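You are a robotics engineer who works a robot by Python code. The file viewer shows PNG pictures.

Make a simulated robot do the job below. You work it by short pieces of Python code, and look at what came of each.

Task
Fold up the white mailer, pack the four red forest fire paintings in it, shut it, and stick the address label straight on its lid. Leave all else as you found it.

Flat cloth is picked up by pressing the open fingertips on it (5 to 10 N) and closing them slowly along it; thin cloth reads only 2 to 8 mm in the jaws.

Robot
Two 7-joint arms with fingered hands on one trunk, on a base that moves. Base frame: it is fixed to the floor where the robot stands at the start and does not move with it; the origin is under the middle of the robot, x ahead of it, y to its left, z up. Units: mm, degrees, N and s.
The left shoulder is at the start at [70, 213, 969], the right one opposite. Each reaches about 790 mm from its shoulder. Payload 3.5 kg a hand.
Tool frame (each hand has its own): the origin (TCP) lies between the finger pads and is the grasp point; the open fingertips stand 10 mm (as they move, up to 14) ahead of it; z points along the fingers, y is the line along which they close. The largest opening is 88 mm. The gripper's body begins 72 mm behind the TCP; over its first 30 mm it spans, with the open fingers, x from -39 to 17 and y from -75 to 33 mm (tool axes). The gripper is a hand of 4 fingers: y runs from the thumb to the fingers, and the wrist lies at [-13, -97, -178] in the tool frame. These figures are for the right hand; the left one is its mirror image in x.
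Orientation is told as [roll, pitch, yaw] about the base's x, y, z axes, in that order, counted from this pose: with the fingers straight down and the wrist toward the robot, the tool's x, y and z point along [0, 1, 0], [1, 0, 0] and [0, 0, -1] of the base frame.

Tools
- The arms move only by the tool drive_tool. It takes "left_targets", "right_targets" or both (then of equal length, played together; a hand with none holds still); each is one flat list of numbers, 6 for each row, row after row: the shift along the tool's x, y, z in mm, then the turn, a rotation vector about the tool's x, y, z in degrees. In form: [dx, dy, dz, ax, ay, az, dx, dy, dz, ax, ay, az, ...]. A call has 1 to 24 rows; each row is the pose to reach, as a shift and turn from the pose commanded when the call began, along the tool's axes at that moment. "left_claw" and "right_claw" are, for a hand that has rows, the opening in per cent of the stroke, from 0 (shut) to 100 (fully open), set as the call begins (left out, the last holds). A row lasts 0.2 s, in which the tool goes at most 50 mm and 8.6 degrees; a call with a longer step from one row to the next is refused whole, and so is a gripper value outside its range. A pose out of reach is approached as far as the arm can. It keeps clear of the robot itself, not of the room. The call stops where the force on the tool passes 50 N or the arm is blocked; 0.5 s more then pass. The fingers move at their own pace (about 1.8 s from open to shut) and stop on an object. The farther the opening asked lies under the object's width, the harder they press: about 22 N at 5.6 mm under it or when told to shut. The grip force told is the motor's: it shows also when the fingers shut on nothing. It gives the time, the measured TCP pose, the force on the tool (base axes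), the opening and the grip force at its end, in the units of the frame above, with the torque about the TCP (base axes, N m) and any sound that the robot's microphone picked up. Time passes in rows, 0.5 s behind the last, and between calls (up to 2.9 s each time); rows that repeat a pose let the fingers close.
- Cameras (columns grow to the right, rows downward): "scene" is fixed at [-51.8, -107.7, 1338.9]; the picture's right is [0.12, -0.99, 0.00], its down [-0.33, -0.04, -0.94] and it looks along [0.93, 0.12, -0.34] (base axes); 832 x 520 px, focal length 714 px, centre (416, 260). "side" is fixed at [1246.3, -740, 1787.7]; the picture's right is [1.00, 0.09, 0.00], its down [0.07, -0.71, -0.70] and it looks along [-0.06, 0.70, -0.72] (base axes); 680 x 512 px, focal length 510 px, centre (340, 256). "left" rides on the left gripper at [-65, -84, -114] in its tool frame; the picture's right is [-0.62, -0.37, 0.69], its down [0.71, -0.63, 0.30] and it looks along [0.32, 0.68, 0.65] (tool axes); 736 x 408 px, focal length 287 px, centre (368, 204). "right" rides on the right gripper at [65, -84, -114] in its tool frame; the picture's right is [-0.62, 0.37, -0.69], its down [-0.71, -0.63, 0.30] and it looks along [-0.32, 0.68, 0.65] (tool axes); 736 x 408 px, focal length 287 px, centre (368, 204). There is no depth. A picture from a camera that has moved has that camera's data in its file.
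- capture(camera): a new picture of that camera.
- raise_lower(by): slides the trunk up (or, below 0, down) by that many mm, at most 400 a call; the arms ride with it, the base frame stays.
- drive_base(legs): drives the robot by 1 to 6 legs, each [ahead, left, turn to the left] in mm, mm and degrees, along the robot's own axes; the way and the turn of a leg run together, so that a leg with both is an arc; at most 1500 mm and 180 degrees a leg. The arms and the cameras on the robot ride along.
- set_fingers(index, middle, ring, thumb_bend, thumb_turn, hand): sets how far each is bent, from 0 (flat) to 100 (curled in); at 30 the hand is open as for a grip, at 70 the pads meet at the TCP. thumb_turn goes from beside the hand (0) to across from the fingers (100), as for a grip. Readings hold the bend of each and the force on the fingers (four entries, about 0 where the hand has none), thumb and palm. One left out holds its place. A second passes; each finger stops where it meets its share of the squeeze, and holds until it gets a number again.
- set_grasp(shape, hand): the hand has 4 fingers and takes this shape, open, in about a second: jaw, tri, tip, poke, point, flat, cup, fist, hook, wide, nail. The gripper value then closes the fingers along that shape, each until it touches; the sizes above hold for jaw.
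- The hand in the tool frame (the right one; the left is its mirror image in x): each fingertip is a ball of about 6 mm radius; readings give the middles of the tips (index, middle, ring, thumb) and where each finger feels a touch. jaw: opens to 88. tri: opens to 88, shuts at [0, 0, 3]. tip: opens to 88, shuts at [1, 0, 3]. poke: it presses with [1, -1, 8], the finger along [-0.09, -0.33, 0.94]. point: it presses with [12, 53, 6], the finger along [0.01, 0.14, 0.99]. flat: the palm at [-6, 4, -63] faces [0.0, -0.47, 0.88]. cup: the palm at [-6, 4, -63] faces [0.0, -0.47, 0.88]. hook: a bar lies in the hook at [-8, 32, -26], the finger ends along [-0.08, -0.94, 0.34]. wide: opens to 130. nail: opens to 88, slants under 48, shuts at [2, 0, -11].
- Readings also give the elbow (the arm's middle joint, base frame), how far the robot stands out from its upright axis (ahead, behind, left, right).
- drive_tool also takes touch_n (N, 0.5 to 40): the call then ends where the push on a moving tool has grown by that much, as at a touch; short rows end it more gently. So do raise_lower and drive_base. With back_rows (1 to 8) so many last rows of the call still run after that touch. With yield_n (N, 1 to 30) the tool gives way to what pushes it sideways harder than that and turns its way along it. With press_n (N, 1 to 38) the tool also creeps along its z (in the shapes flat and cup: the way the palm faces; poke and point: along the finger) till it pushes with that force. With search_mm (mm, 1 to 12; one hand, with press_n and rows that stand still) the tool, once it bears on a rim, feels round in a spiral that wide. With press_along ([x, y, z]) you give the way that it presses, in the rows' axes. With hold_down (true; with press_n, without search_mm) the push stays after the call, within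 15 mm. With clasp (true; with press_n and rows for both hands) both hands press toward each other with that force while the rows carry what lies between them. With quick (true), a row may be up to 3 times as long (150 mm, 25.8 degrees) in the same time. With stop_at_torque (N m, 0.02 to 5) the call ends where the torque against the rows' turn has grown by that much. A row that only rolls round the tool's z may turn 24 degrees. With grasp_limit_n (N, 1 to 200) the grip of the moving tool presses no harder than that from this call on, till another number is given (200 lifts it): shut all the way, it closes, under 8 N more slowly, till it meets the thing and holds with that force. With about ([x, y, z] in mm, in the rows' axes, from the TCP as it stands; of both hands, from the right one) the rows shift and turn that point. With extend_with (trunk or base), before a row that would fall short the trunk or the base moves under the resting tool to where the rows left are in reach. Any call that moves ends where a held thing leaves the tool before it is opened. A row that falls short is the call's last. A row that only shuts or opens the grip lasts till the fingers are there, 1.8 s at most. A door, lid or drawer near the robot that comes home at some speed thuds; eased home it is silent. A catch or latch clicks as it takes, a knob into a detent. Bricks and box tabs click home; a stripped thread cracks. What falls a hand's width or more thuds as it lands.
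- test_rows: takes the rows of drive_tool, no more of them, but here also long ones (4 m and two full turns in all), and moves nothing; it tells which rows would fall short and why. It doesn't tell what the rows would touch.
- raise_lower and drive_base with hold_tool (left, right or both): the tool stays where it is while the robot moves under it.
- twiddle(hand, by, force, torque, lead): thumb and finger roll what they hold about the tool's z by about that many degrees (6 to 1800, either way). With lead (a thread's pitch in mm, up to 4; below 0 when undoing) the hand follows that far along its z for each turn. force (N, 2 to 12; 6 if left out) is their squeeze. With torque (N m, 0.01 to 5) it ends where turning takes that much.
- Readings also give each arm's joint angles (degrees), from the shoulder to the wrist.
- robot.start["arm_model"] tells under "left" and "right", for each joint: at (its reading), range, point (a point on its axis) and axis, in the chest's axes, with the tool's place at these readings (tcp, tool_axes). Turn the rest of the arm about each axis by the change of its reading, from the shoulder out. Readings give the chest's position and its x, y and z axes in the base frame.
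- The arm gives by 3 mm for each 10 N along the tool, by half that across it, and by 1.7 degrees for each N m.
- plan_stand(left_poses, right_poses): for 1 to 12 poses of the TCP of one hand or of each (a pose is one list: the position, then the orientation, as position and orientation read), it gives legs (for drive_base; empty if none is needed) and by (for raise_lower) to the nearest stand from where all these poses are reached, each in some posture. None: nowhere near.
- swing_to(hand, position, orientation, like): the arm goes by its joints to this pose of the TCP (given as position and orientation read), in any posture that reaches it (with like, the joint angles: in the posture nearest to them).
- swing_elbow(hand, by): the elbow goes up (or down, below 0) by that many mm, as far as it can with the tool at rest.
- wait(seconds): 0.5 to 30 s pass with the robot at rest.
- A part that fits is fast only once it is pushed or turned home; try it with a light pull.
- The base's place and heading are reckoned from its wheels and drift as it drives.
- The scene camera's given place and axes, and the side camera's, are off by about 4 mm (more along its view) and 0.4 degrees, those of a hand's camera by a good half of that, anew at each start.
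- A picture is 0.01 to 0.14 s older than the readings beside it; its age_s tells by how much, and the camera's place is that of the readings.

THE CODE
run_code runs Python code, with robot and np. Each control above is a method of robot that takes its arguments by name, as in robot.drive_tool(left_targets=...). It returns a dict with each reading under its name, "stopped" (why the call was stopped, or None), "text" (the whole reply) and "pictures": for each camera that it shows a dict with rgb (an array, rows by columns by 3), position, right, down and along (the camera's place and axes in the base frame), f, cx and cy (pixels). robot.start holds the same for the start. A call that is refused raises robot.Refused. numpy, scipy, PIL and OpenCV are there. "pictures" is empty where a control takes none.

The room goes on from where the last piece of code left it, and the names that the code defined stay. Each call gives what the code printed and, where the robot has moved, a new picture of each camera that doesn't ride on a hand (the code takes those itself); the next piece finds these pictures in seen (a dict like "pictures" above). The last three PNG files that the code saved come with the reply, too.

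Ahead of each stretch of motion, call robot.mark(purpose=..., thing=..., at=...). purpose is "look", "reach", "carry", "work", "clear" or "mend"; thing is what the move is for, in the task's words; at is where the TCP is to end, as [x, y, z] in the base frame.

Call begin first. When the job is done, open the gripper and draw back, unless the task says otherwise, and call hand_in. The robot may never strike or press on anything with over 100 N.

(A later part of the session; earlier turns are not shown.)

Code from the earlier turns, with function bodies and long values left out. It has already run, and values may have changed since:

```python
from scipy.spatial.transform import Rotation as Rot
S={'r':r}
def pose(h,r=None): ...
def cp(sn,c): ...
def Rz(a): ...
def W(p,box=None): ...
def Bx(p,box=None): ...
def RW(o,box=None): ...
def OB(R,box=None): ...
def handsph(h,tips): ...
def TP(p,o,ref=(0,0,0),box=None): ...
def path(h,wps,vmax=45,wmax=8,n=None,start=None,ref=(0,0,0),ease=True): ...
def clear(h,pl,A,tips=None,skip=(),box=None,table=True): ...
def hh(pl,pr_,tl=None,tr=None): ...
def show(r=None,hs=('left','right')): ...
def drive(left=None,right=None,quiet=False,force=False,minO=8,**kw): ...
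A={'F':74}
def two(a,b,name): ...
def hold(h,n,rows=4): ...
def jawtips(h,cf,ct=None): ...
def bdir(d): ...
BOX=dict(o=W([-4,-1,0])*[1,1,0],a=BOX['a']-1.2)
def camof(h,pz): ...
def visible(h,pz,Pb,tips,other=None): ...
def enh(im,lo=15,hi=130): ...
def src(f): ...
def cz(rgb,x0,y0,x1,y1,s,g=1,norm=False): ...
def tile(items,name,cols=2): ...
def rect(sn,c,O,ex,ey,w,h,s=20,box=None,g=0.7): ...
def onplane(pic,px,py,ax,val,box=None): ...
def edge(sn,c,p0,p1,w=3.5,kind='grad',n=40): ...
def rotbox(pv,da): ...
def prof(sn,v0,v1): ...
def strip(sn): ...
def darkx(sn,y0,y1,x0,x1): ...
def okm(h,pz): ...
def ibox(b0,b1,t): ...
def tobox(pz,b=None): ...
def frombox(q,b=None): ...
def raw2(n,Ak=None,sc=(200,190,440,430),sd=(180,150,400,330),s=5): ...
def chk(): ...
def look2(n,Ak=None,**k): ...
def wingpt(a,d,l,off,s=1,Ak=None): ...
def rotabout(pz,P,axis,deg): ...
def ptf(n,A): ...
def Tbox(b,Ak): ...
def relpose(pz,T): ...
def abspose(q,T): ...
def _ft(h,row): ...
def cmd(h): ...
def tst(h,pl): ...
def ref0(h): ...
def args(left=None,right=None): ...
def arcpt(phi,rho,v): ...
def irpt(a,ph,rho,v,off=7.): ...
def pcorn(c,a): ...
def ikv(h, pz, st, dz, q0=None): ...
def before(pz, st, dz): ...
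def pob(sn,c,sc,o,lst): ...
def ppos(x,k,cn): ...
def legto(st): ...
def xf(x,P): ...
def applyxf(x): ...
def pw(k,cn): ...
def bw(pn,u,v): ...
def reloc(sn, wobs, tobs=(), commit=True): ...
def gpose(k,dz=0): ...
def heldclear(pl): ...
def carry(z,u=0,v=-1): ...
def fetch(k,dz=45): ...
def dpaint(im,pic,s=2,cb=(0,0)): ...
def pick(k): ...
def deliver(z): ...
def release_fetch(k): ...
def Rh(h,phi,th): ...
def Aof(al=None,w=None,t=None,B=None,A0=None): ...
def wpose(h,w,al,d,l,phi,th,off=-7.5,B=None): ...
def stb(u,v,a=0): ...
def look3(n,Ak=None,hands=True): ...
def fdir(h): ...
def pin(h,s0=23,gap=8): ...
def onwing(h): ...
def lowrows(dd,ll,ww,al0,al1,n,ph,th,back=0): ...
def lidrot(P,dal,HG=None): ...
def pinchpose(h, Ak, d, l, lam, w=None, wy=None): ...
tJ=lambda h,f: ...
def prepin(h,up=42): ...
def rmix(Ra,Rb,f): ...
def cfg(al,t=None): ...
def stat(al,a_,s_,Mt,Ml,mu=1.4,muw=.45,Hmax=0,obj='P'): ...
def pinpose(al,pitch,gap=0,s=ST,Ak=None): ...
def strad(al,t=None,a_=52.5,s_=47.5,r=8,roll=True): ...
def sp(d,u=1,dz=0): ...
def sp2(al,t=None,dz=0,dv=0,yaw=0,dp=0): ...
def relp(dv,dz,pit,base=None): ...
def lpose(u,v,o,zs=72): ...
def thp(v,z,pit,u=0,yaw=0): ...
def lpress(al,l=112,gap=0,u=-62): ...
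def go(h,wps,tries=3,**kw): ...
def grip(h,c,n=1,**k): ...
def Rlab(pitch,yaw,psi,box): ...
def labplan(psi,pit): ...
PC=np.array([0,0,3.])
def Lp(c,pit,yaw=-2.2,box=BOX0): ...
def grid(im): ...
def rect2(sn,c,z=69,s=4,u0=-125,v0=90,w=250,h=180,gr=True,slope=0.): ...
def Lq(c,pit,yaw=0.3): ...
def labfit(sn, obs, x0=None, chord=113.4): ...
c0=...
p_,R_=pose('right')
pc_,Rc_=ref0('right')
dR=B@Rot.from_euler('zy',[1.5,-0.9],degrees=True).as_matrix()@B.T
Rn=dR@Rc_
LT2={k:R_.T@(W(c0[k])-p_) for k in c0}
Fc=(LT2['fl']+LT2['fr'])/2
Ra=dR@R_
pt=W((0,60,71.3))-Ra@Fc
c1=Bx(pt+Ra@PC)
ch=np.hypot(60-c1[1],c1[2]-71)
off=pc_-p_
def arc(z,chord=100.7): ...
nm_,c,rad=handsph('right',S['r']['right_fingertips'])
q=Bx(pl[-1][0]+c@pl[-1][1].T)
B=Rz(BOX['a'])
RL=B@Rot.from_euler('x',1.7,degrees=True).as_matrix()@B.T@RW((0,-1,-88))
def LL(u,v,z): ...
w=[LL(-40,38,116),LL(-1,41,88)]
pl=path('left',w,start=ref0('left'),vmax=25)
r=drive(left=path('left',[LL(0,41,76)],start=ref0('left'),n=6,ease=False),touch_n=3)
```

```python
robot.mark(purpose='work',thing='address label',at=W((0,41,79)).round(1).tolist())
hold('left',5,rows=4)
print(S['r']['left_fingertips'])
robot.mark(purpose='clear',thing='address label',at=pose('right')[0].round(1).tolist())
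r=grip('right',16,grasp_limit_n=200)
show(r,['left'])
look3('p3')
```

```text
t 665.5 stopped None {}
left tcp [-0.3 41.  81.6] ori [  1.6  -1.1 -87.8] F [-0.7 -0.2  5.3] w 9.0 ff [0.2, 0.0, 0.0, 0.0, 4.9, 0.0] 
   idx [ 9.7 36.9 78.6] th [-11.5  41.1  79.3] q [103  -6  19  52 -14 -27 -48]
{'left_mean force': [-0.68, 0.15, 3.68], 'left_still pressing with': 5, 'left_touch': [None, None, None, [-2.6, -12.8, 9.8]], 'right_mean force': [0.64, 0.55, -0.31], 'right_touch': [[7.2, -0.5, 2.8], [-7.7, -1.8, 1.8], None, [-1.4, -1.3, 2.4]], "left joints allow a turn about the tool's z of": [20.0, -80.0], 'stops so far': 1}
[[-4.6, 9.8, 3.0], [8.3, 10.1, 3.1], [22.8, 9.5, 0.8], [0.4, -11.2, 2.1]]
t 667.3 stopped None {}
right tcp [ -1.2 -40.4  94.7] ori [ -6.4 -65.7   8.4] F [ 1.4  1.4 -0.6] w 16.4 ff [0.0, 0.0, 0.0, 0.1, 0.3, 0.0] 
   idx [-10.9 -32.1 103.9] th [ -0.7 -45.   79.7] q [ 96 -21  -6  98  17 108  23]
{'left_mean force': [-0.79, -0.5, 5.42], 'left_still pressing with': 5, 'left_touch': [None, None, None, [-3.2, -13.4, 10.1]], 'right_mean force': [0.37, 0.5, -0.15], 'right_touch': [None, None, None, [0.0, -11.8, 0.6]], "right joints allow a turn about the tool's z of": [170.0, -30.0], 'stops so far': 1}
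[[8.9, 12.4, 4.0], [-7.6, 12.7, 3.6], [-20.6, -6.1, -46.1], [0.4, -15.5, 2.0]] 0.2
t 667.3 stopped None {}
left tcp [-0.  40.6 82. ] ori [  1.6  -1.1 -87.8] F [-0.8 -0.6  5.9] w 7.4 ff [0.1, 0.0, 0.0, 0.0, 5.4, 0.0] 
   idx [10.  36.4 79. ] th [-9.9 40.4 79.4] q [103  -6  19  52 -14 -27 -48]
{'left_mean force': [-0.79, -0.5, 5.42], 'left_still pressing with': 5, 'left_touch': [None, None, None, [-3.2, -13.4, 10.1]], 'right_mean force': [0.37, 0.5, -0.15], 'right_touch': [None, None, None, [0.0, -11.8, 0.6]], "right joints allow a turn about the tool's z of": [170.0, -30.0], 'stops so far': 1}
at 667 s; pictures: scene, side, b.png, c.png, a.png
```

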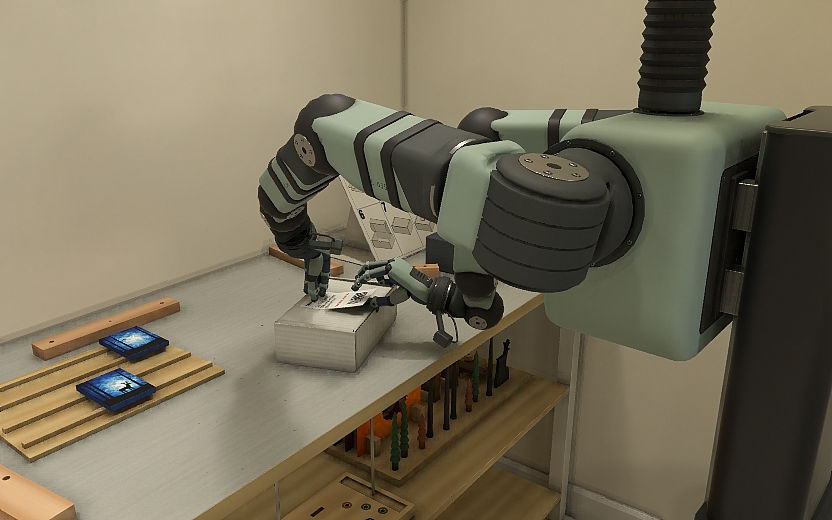

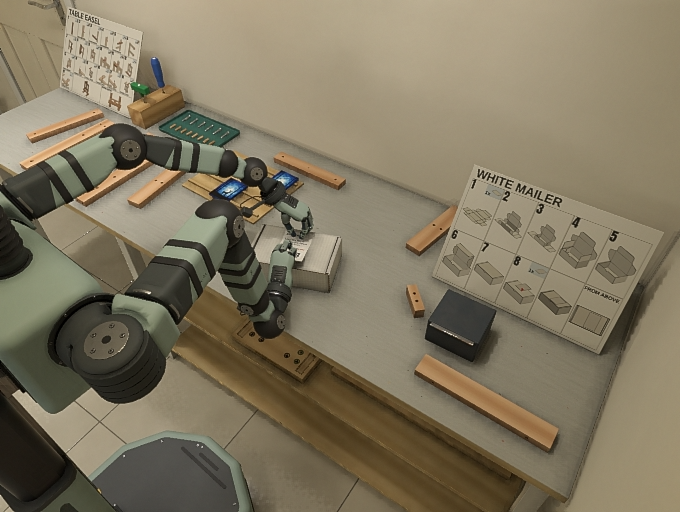

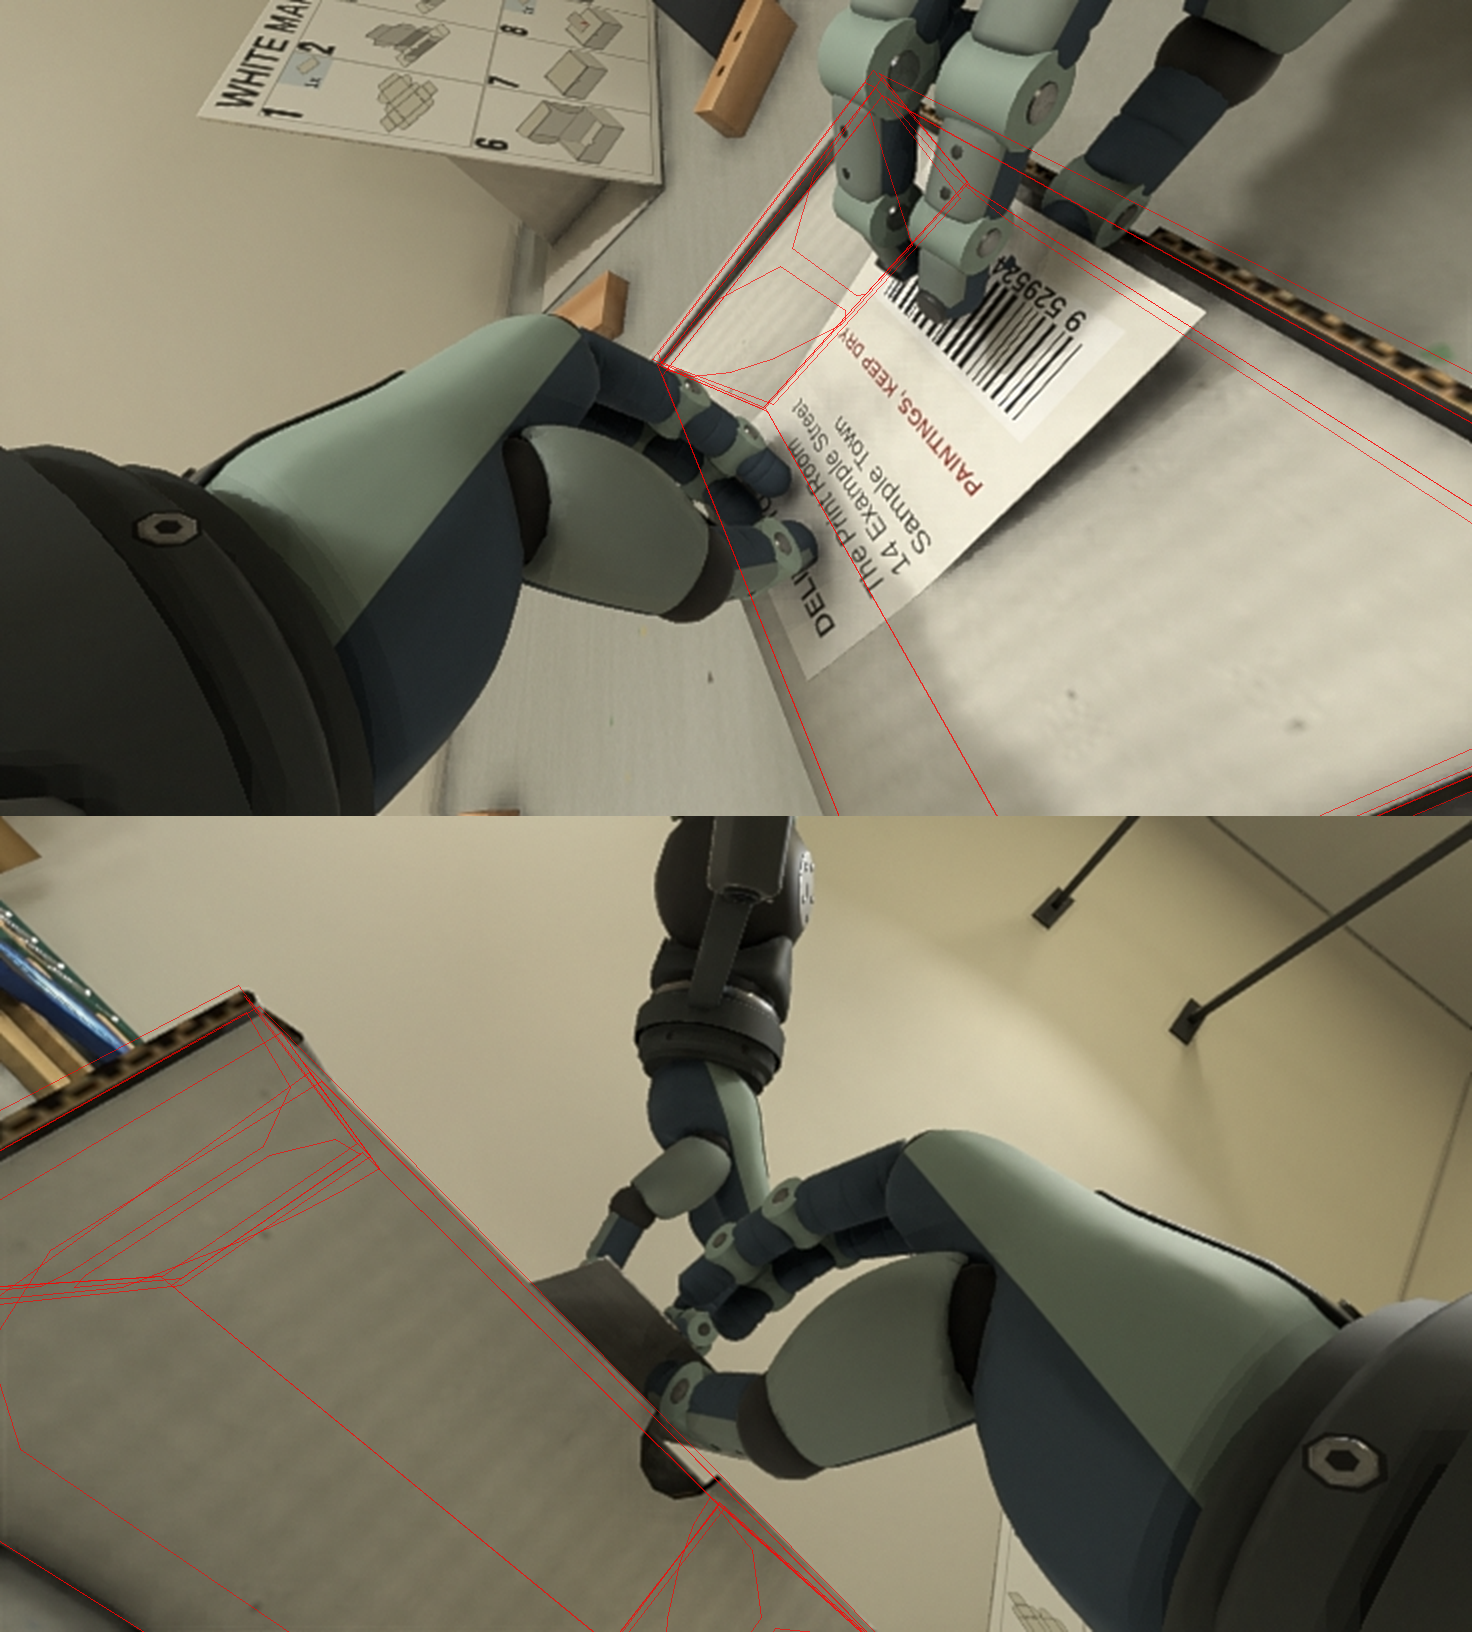

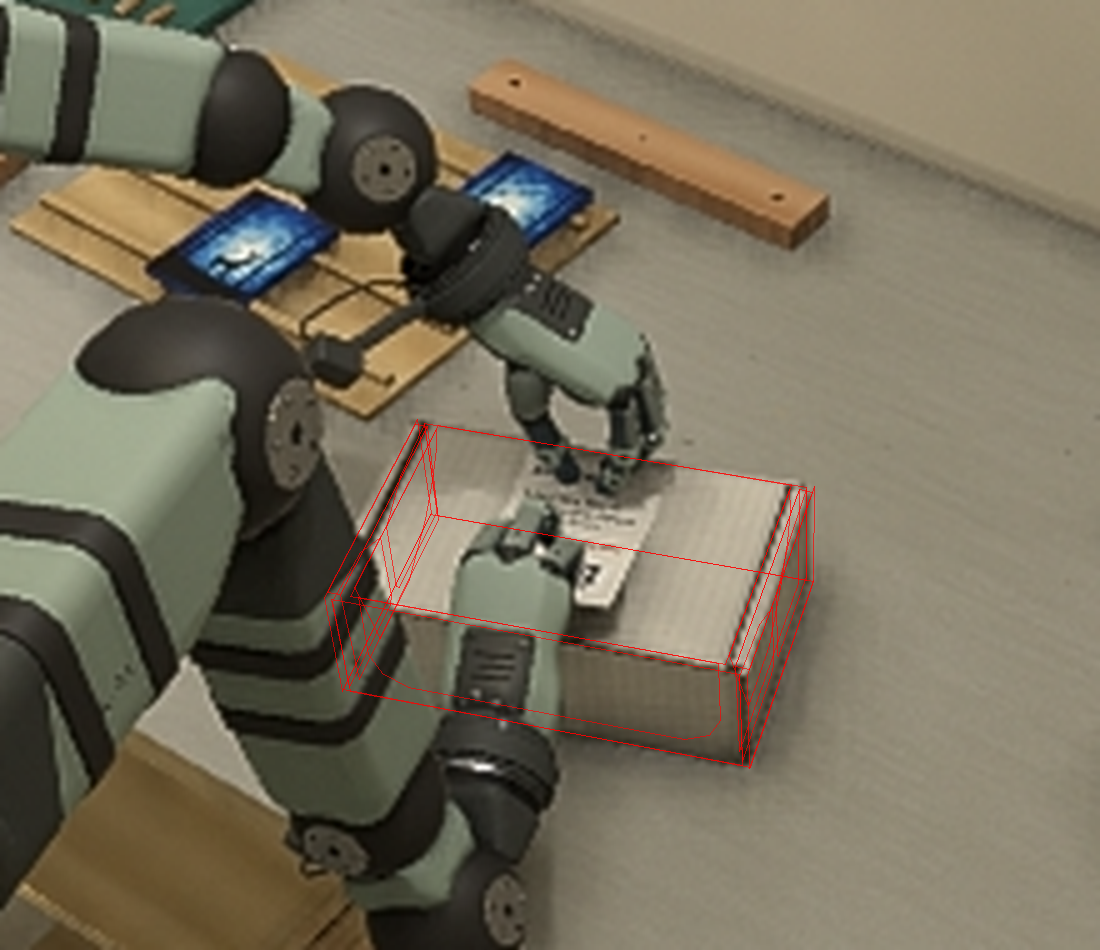

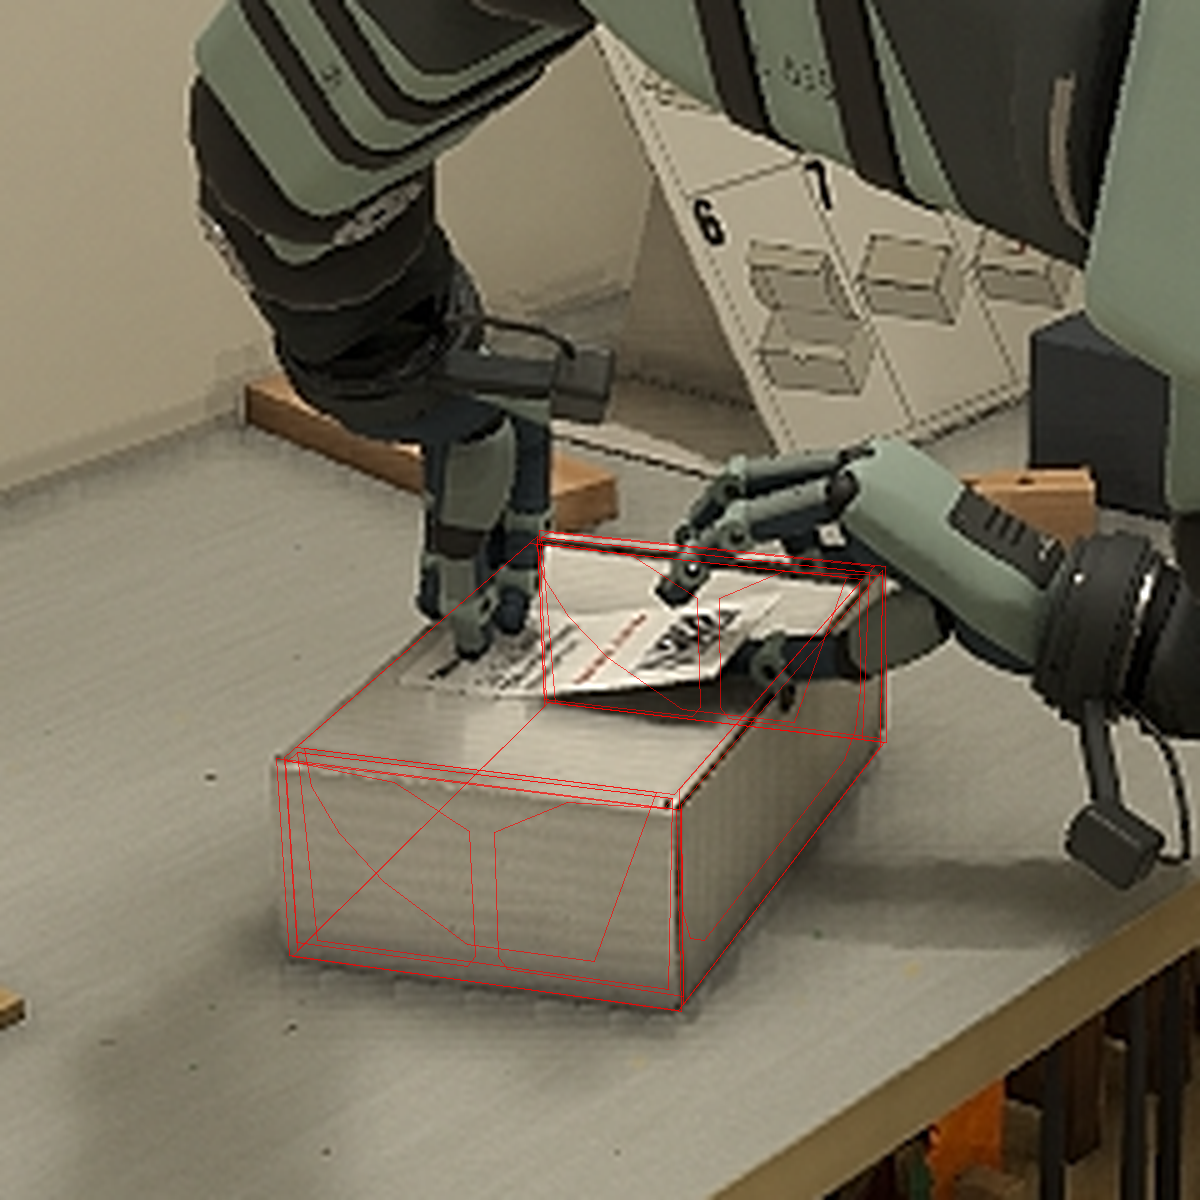

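```python
p_,R_=ref0('right')
def relR(du,dv,dz,dp): return (p_+B@np.array([du,dv,dz]),B@Rot.from_euler('x',-dp,degrees=True).as_matrix()@B.T@R_)
pl=path('right',[relR(0,-10,2,1),relR(0,-34,7,5)],start=ref0('right'),n=6)
print([OB(R).round().tolist() for p,R in pl][-1])
robot.mark(purpose='clear',thing='address label',at=pl[-1][0].round(1).tolist())
r=drive(right=pl);show(r,['left'])
look3('p4')
```

```text
[-5.0, -61.0, 7.0]
t 669.8 stopped None {}
right tcp [ -0.4 -74.1  99.7] ori [ -4.5 -60.7   6.7] F [ 0.4  0.1 -0.4] w 13.5 ff [0.0, 0.1, 0.0, 0.0, 0.0, 0.0] 
   idx [-10.  -65.  108.2] th [  1.6 -79.9  86.2] q [100 -18  -1 109  27 110  29]
{'left_still pressing with': 5, 'left_touch': [[-8.2, 11.5, 11.1], None, None, [-2.9, -15.4, 10.4]], "right joints allow a turn about the tool's z of": [190.0, -20.0], 'stops so far': 1}
t 669.8 stopped None {}
left tcp [ 1.2 40.8 80.7] ori [  1.6  -1.1 -87.8] F [ 1.6 -0.6  4.5] w 8.1 ff [0.5, 0.0, 0.1, 0.0, 5.1, 0.0] 
   idx [10.8 36.4 77.1] th [-10.3  41.   77.6] q [103  -6  19  52 -14 -27 -48]
{'left_still pressing with': 5, 'left_touch': [[-8.2, 11.5, 11.1], None, None, [-2.9, -15.4, 10.4]], "right joints allow a turn about the tool's z of": [190.0, -20.0], 'stops so far': 1}
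at 670 s; pictures: scene, side, b.png, c.png, a.png
```

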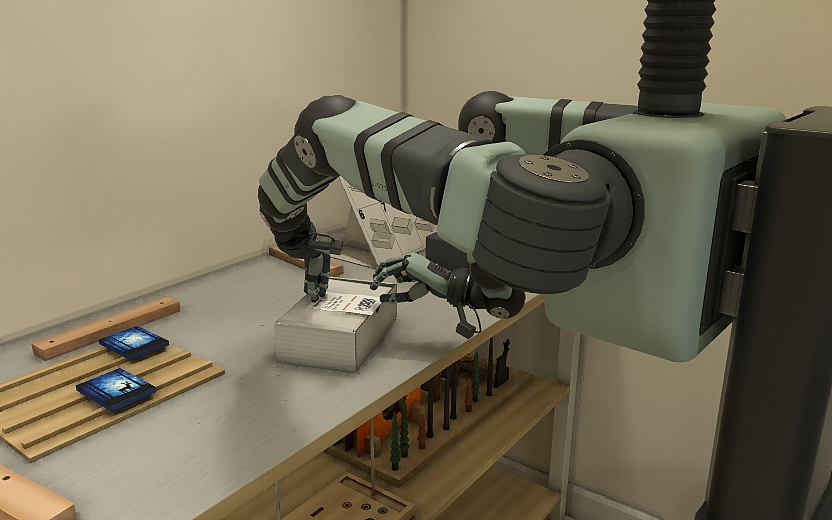

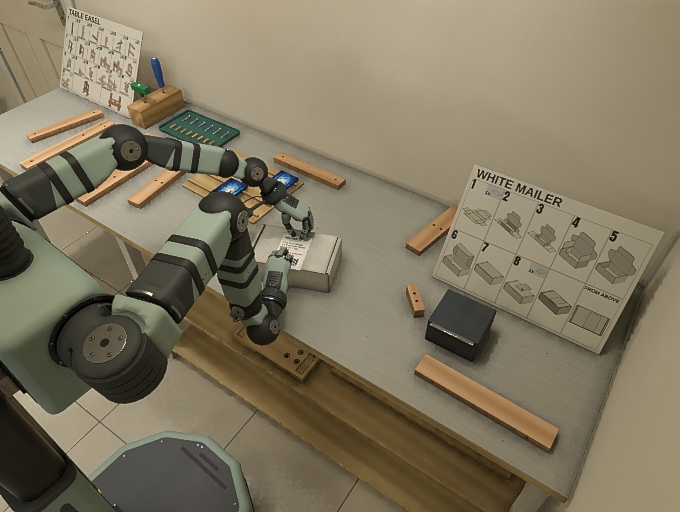

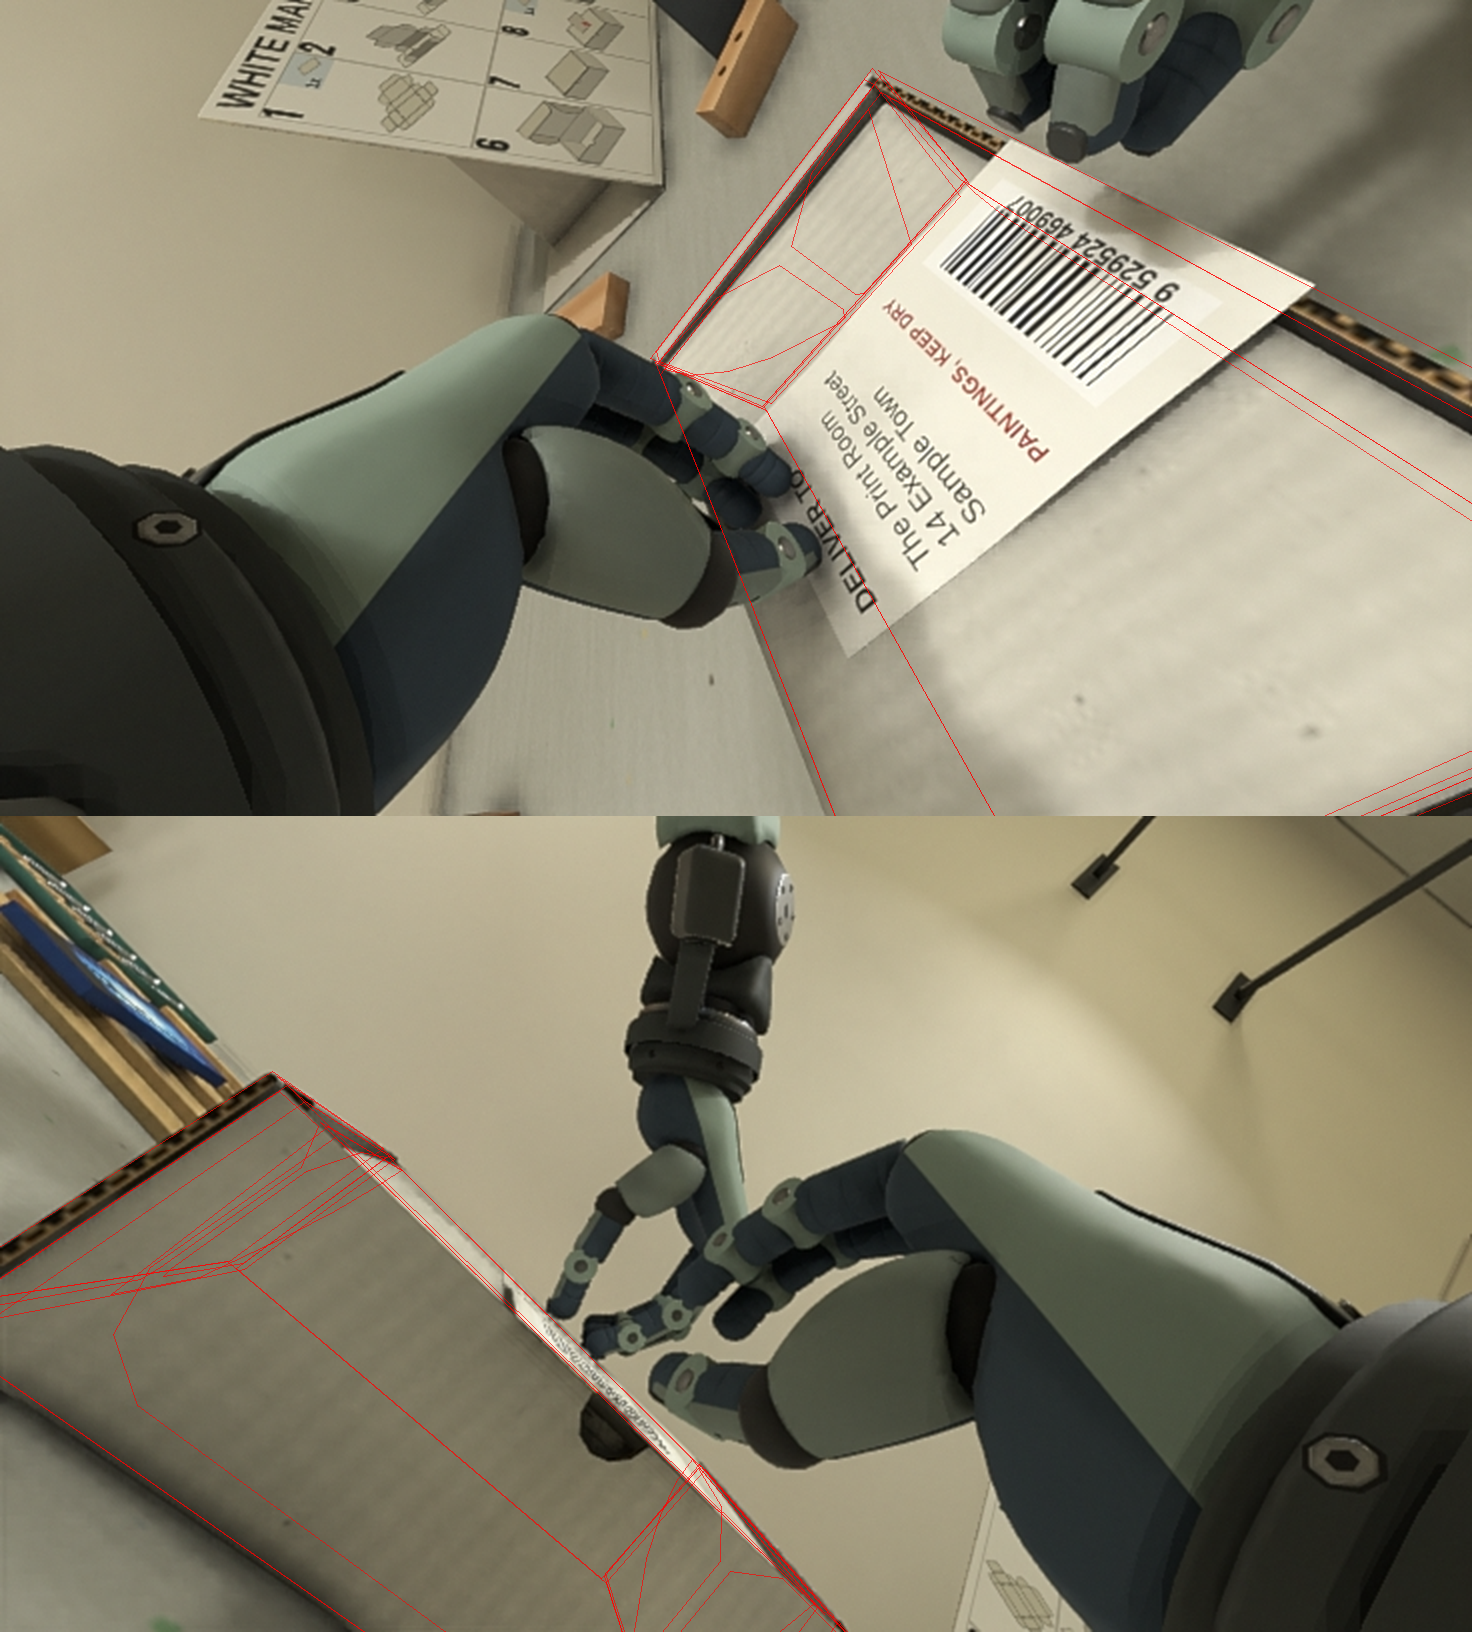

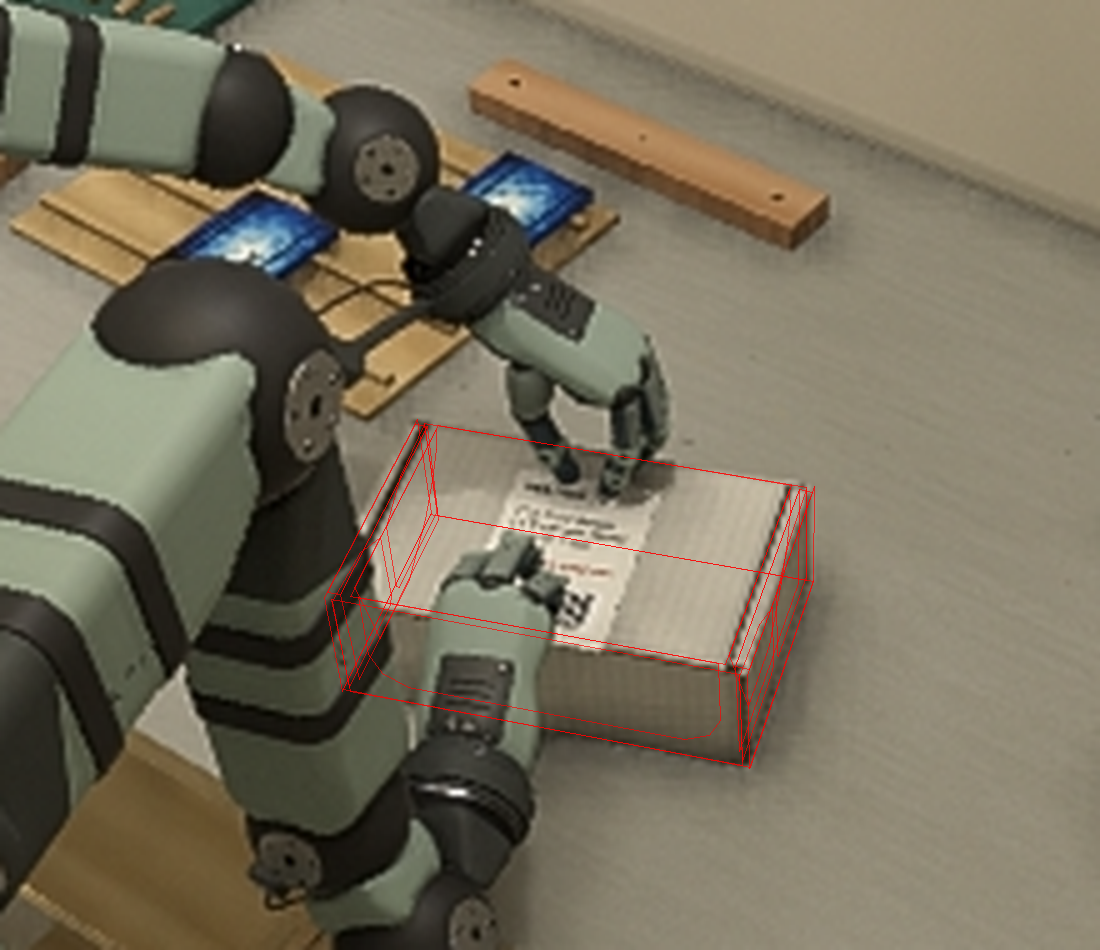

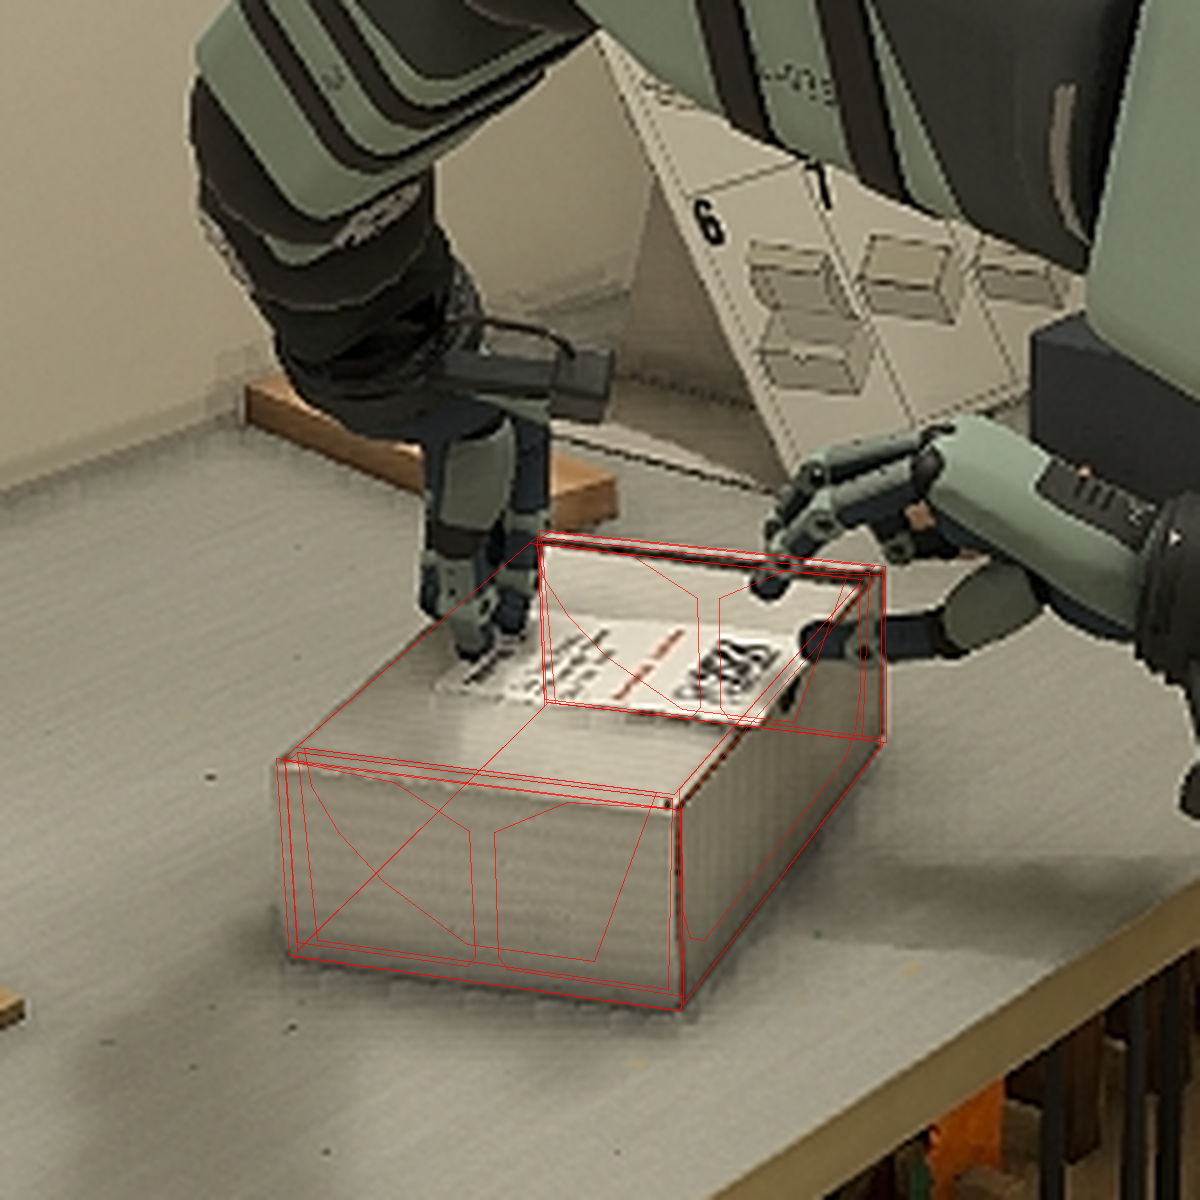

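```python
tile([rect2('p3','left',71.5,s=3.8,slope=.03),rect2('p4','left',71.5,s=3.8,slope=.03),rect2('p4','side',71.5,s=3.8,slope=.03),rect2('p4','scene',71.5,s=3.8,slope=.03)],'c.png')
two(cz(cp('p4','right')['rgb'],230,200,400,360,6),cz(cp('p4','left')['rgb'],330,190,480,350,6),'b.png')
print(S['r']['text'])
```

```text
clock: 669.8
left_position: [1074.9, 183.6, 880.9]
left_orientation: [1.6, -1.1, -9.2]
left_contact_force: [1.5, -0.9, 4.5]
left_still pressing with: 5
left_torque: [0.03, 0.07, 0.01]
left_width: 8.1
left_gripper_force: 0.1
left_shape: jaw
left_bend: [65.0, 66.0, 66.0, 65.0, 100.0]
left_finger forces: [0.5, 0.0, 0.1, 0.0, 5.1, 0.0]
left_fingertips: [[-4.9, 9.3, 3.6], [9.3, 10.1, 4.3], [23.2, 11.4, 1.7], [0.5, -11.6, 2.9]]
left_touch: [[-8.2, 11.5, 11.1], -, -, [-2.9, -15.4, 10.4]]
left_joint angles: [102.9, -5.8, 19.3, 51.8, -14.5, -27.2, -48.0]
left_elbow: [752.8, 80.6, 1207.6]
right_position: [1050.7, 71.2, 899.9]
right_orientation: [-4.5, -60.7, 85.3]
right_contact_force: [0.4, 0.0, -0.4]
right_torque: [0.0, -0.08, 0.0]
right_width: 13.5
right_gripper_force: 0.1
right_shape: tri
right_bend: [64.0, 64.0, 95.0, 64.0, 100.0]
right_finger forces: [0.0, 0.1, 0.0, 0.0, 0.0, 0.0]
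right_fingertips: [[8.9, 12.4, 4.0], [-7.6, 12.7, 3.6], [-20.6, -6.1, -46.1], [-1.2, -14.6, 1.5]]
right_joint angles: [100.2, -18.5, -1.3, 108.7, 26.8, 109.8, 28.9]
right_elbow: [980.4, -101.0, 1188.7]
right joints allow a turn about the tool's z of: [190.0, -20.0]
trunk travel left (down, up): [-732.0, 108.0]
robot x, y, heading: [679.3, -311.3, 54.1]
stands out: [682.0, 265.0, 271.0, 280.0]
chest position: [682.6, -310.7, 1168.9]
chest axes: [[0.5872, 0.8094, -0.0034], [-0.8094, 0.5872, 0.0004], [0.0023, 0.0025, 1.0]]
stops so far: 1
at 670 s; pictures: c.png, b.png
```

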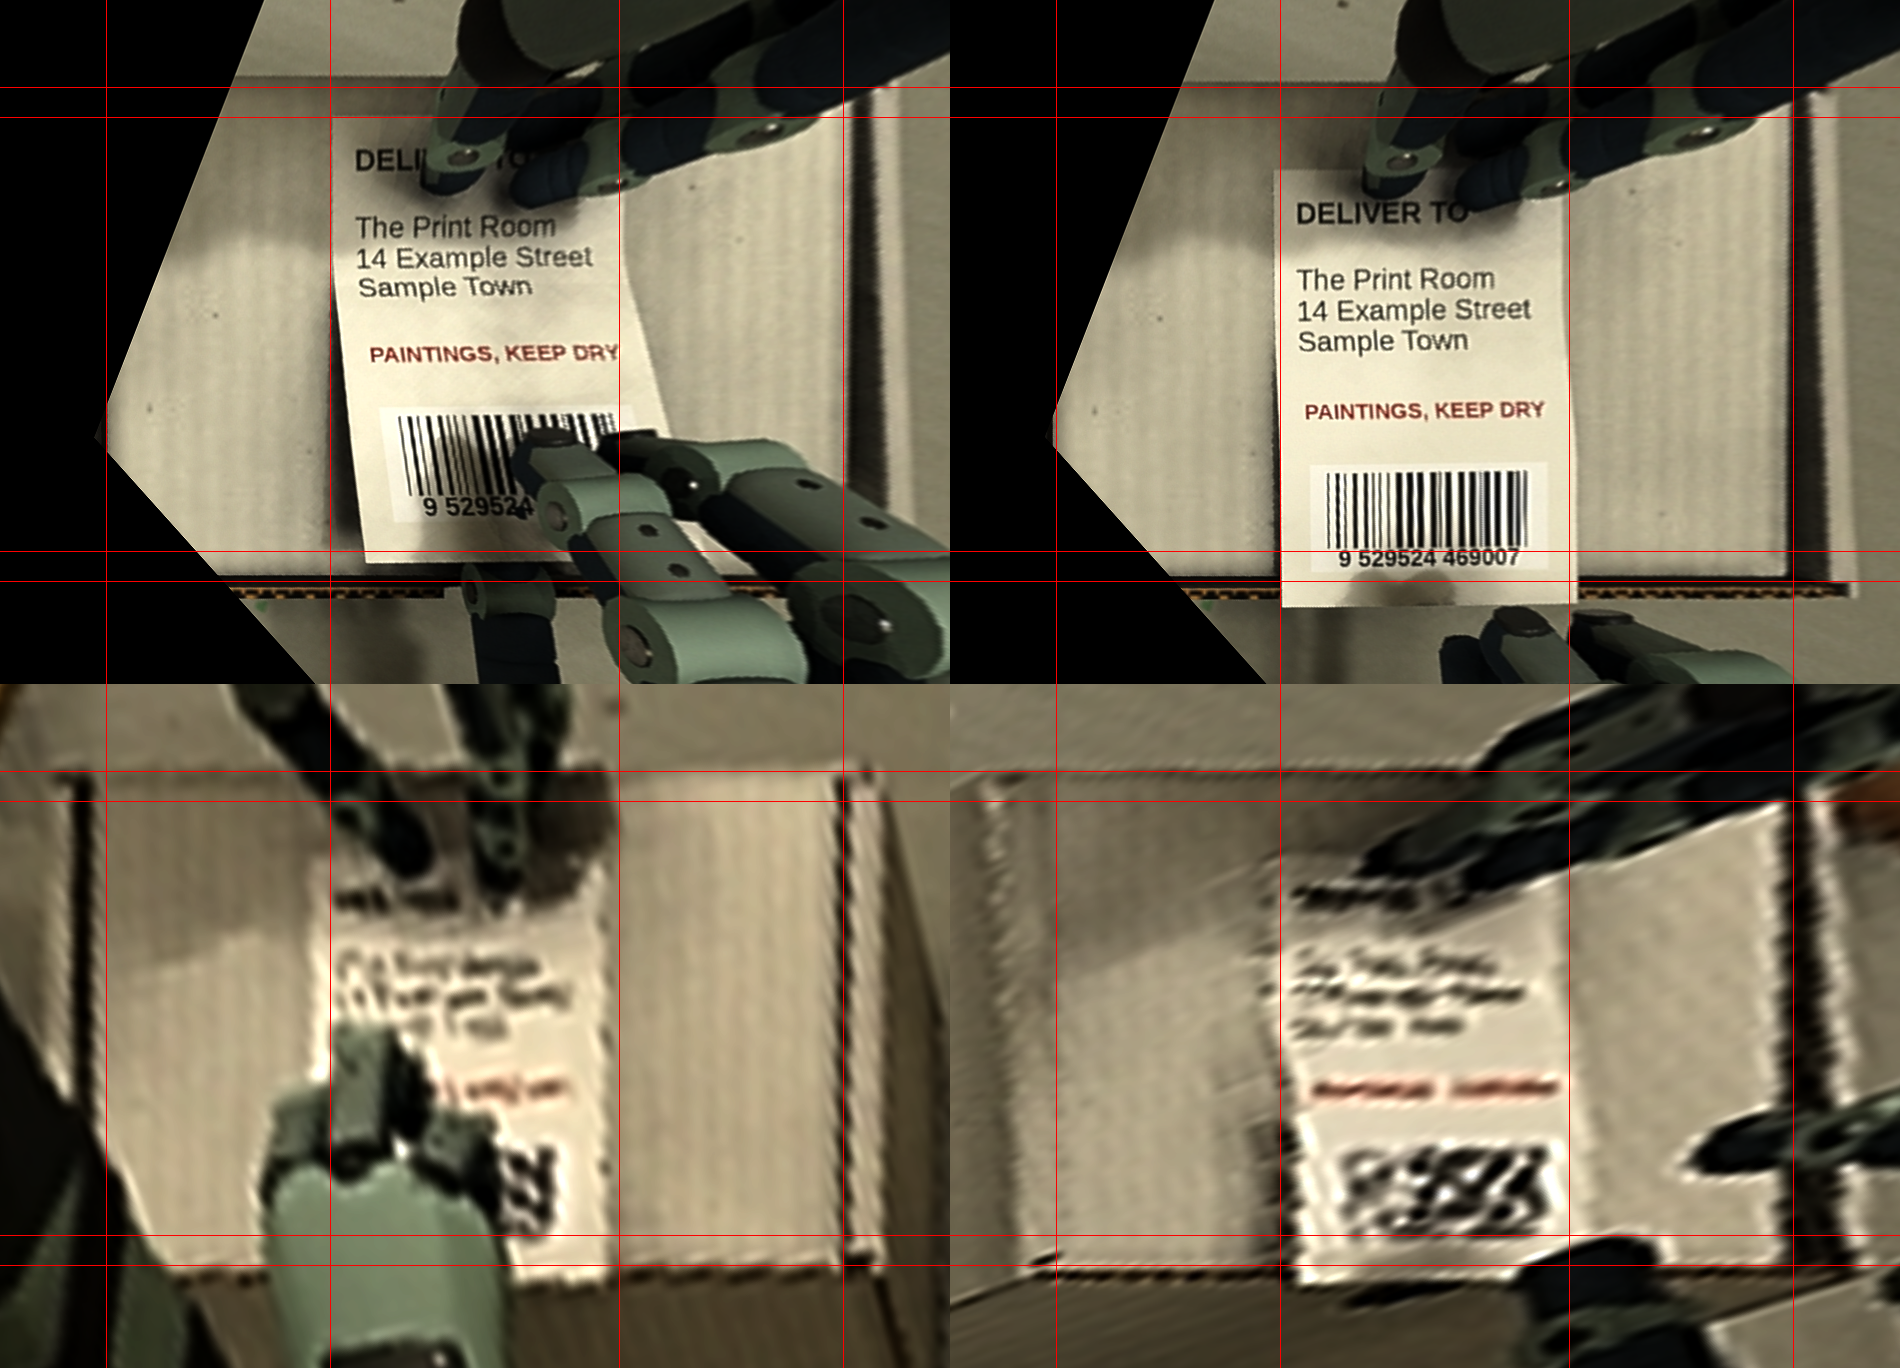

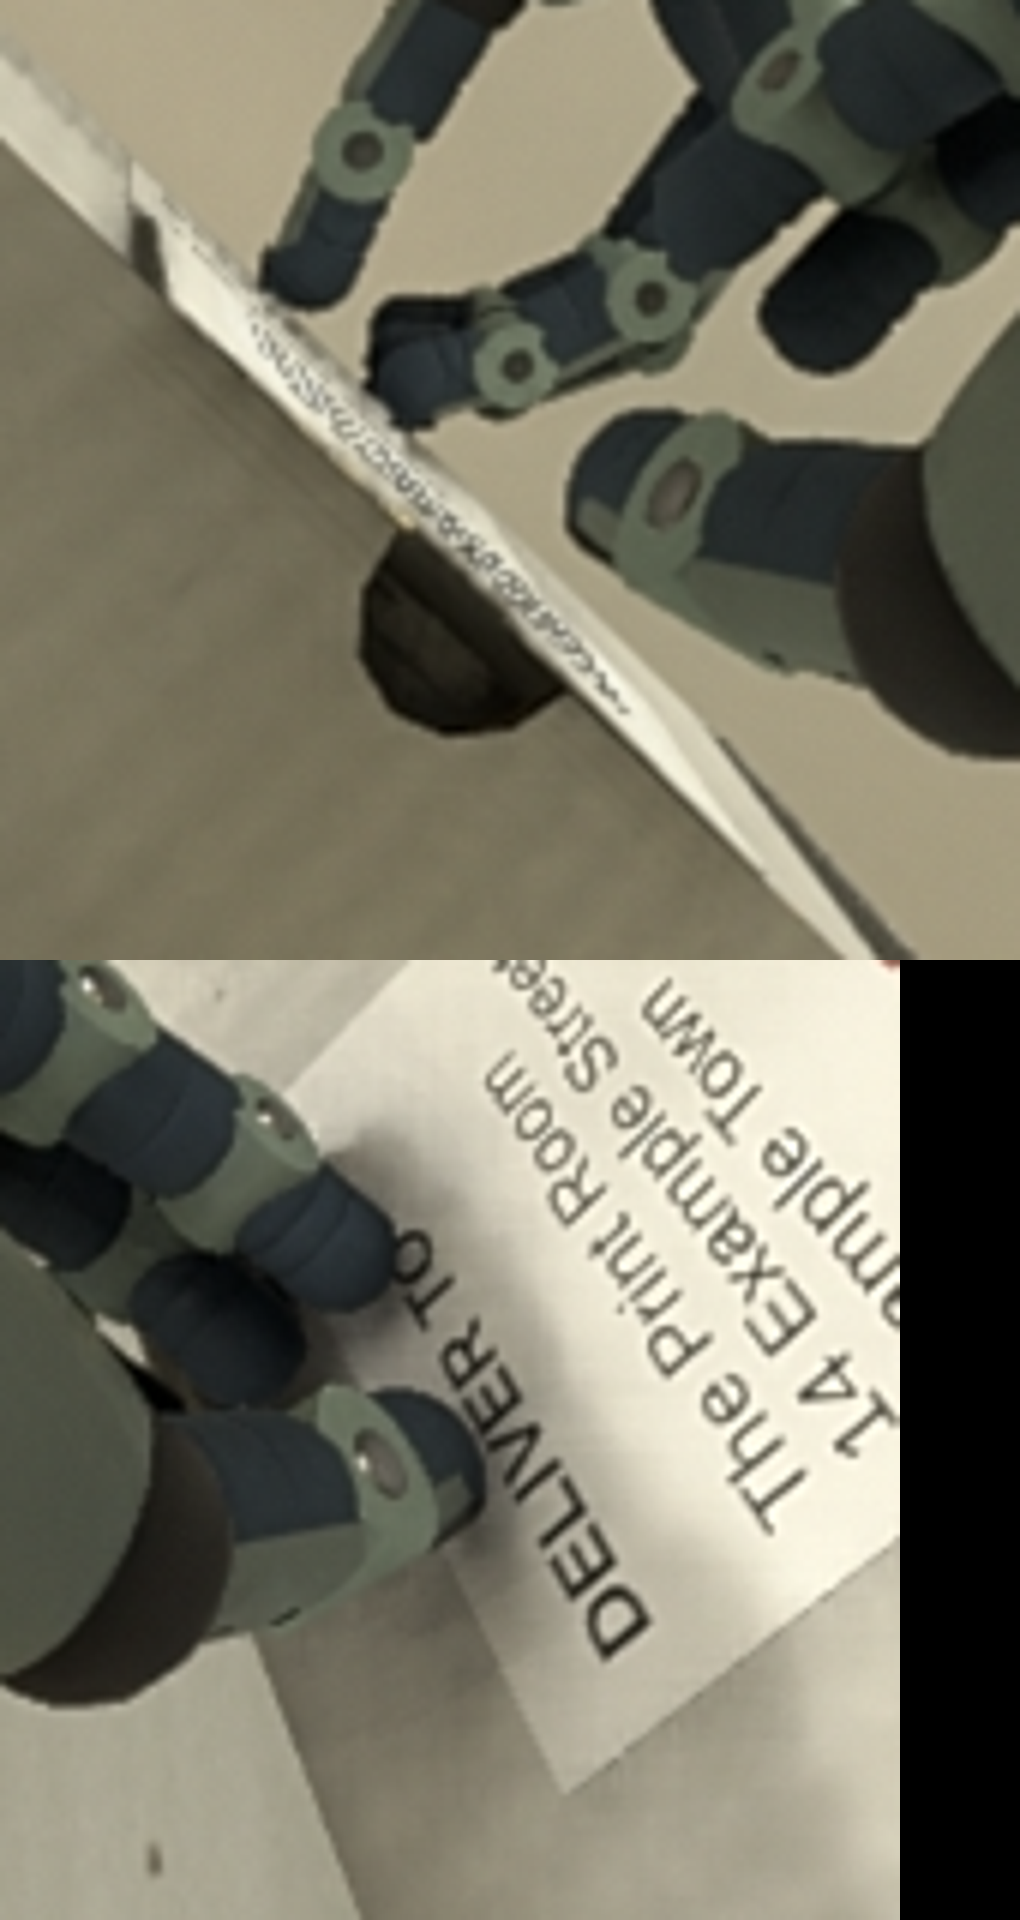

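```python
pl_=path('left',[LL(1,41,90),LL(-35,30,94),LL(-69,18,86)],start=ref0('left'),n=9)
pr_=path('right',[TP((2,-72,118),(-2,-50,4)),TP((4,-35,135),(0,-28,-6))],start=ref0('right'),n=9)
print(min(hh(pl_,pr_)),min(clear('right',pr_,A,S['r']['right_fingertips'])))
robot.mark(purpose='mend',thing='address label',at=pr_[-1][0].round(1).tolist())
r=drive(left=pl_,right=pr_)
S['r']=robot.set_grasp(shape='poke',hand='right');print(S['r']['right_fingertips'])
look3('p5')
tile([rect2('p5','left',71.5,s=3.8,slope=.03),rect2('p5','right',71.5,s=3.8,slope=.03),rect2('p5','side',71.5,s=3.8,slope=.03),rect2('p5','scene',71.5,s=3.8,slope=.03)],'c.png')
```

```text
(39, 'idx', 'idxT') (16, 'thT', 'F')
Traceback (most recent call last):
  File "code482", line 5, in <module>
    r=drive(left=pl_,right=pr_)
  File "code33", line 19, in drive
    if 'fall short' in t: raise RuntimeError('NOT MOVED: '+t[:600])
                          ^^^^^^^^^^^^^^^^^^^^^^^^^^^^^^^^^^^^^^^^^
RuntimeError: NOT MOVED: right hand would fall short: row 5, 6, 7, 8, 9 (row 5: joint 2, 5 at its end (1 is at the shoulder); short by 5.0 mm and 2.0 degrees; another posture of the arm reaches the last pose; with extend_with the robot looks for a place from which the rows are in reach)
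left fingertips at the last pose, as now bent (base frame): [[1011.0, 169.0, 882.0], [1013.0, 183.0, 883.0], [1016.0, 196.0, 886.0], [990.0, 177.0, 883.0]]
right fingertips at the last pose, as now bent (base frame): [[1057.0, 123.0, 939.0], [1072.0, 118.0, 940.0], [1073.0, 77.0, 974.0], [1058.0, 98.0, 928.0]]
at 670 s; pictures: scene, side
```

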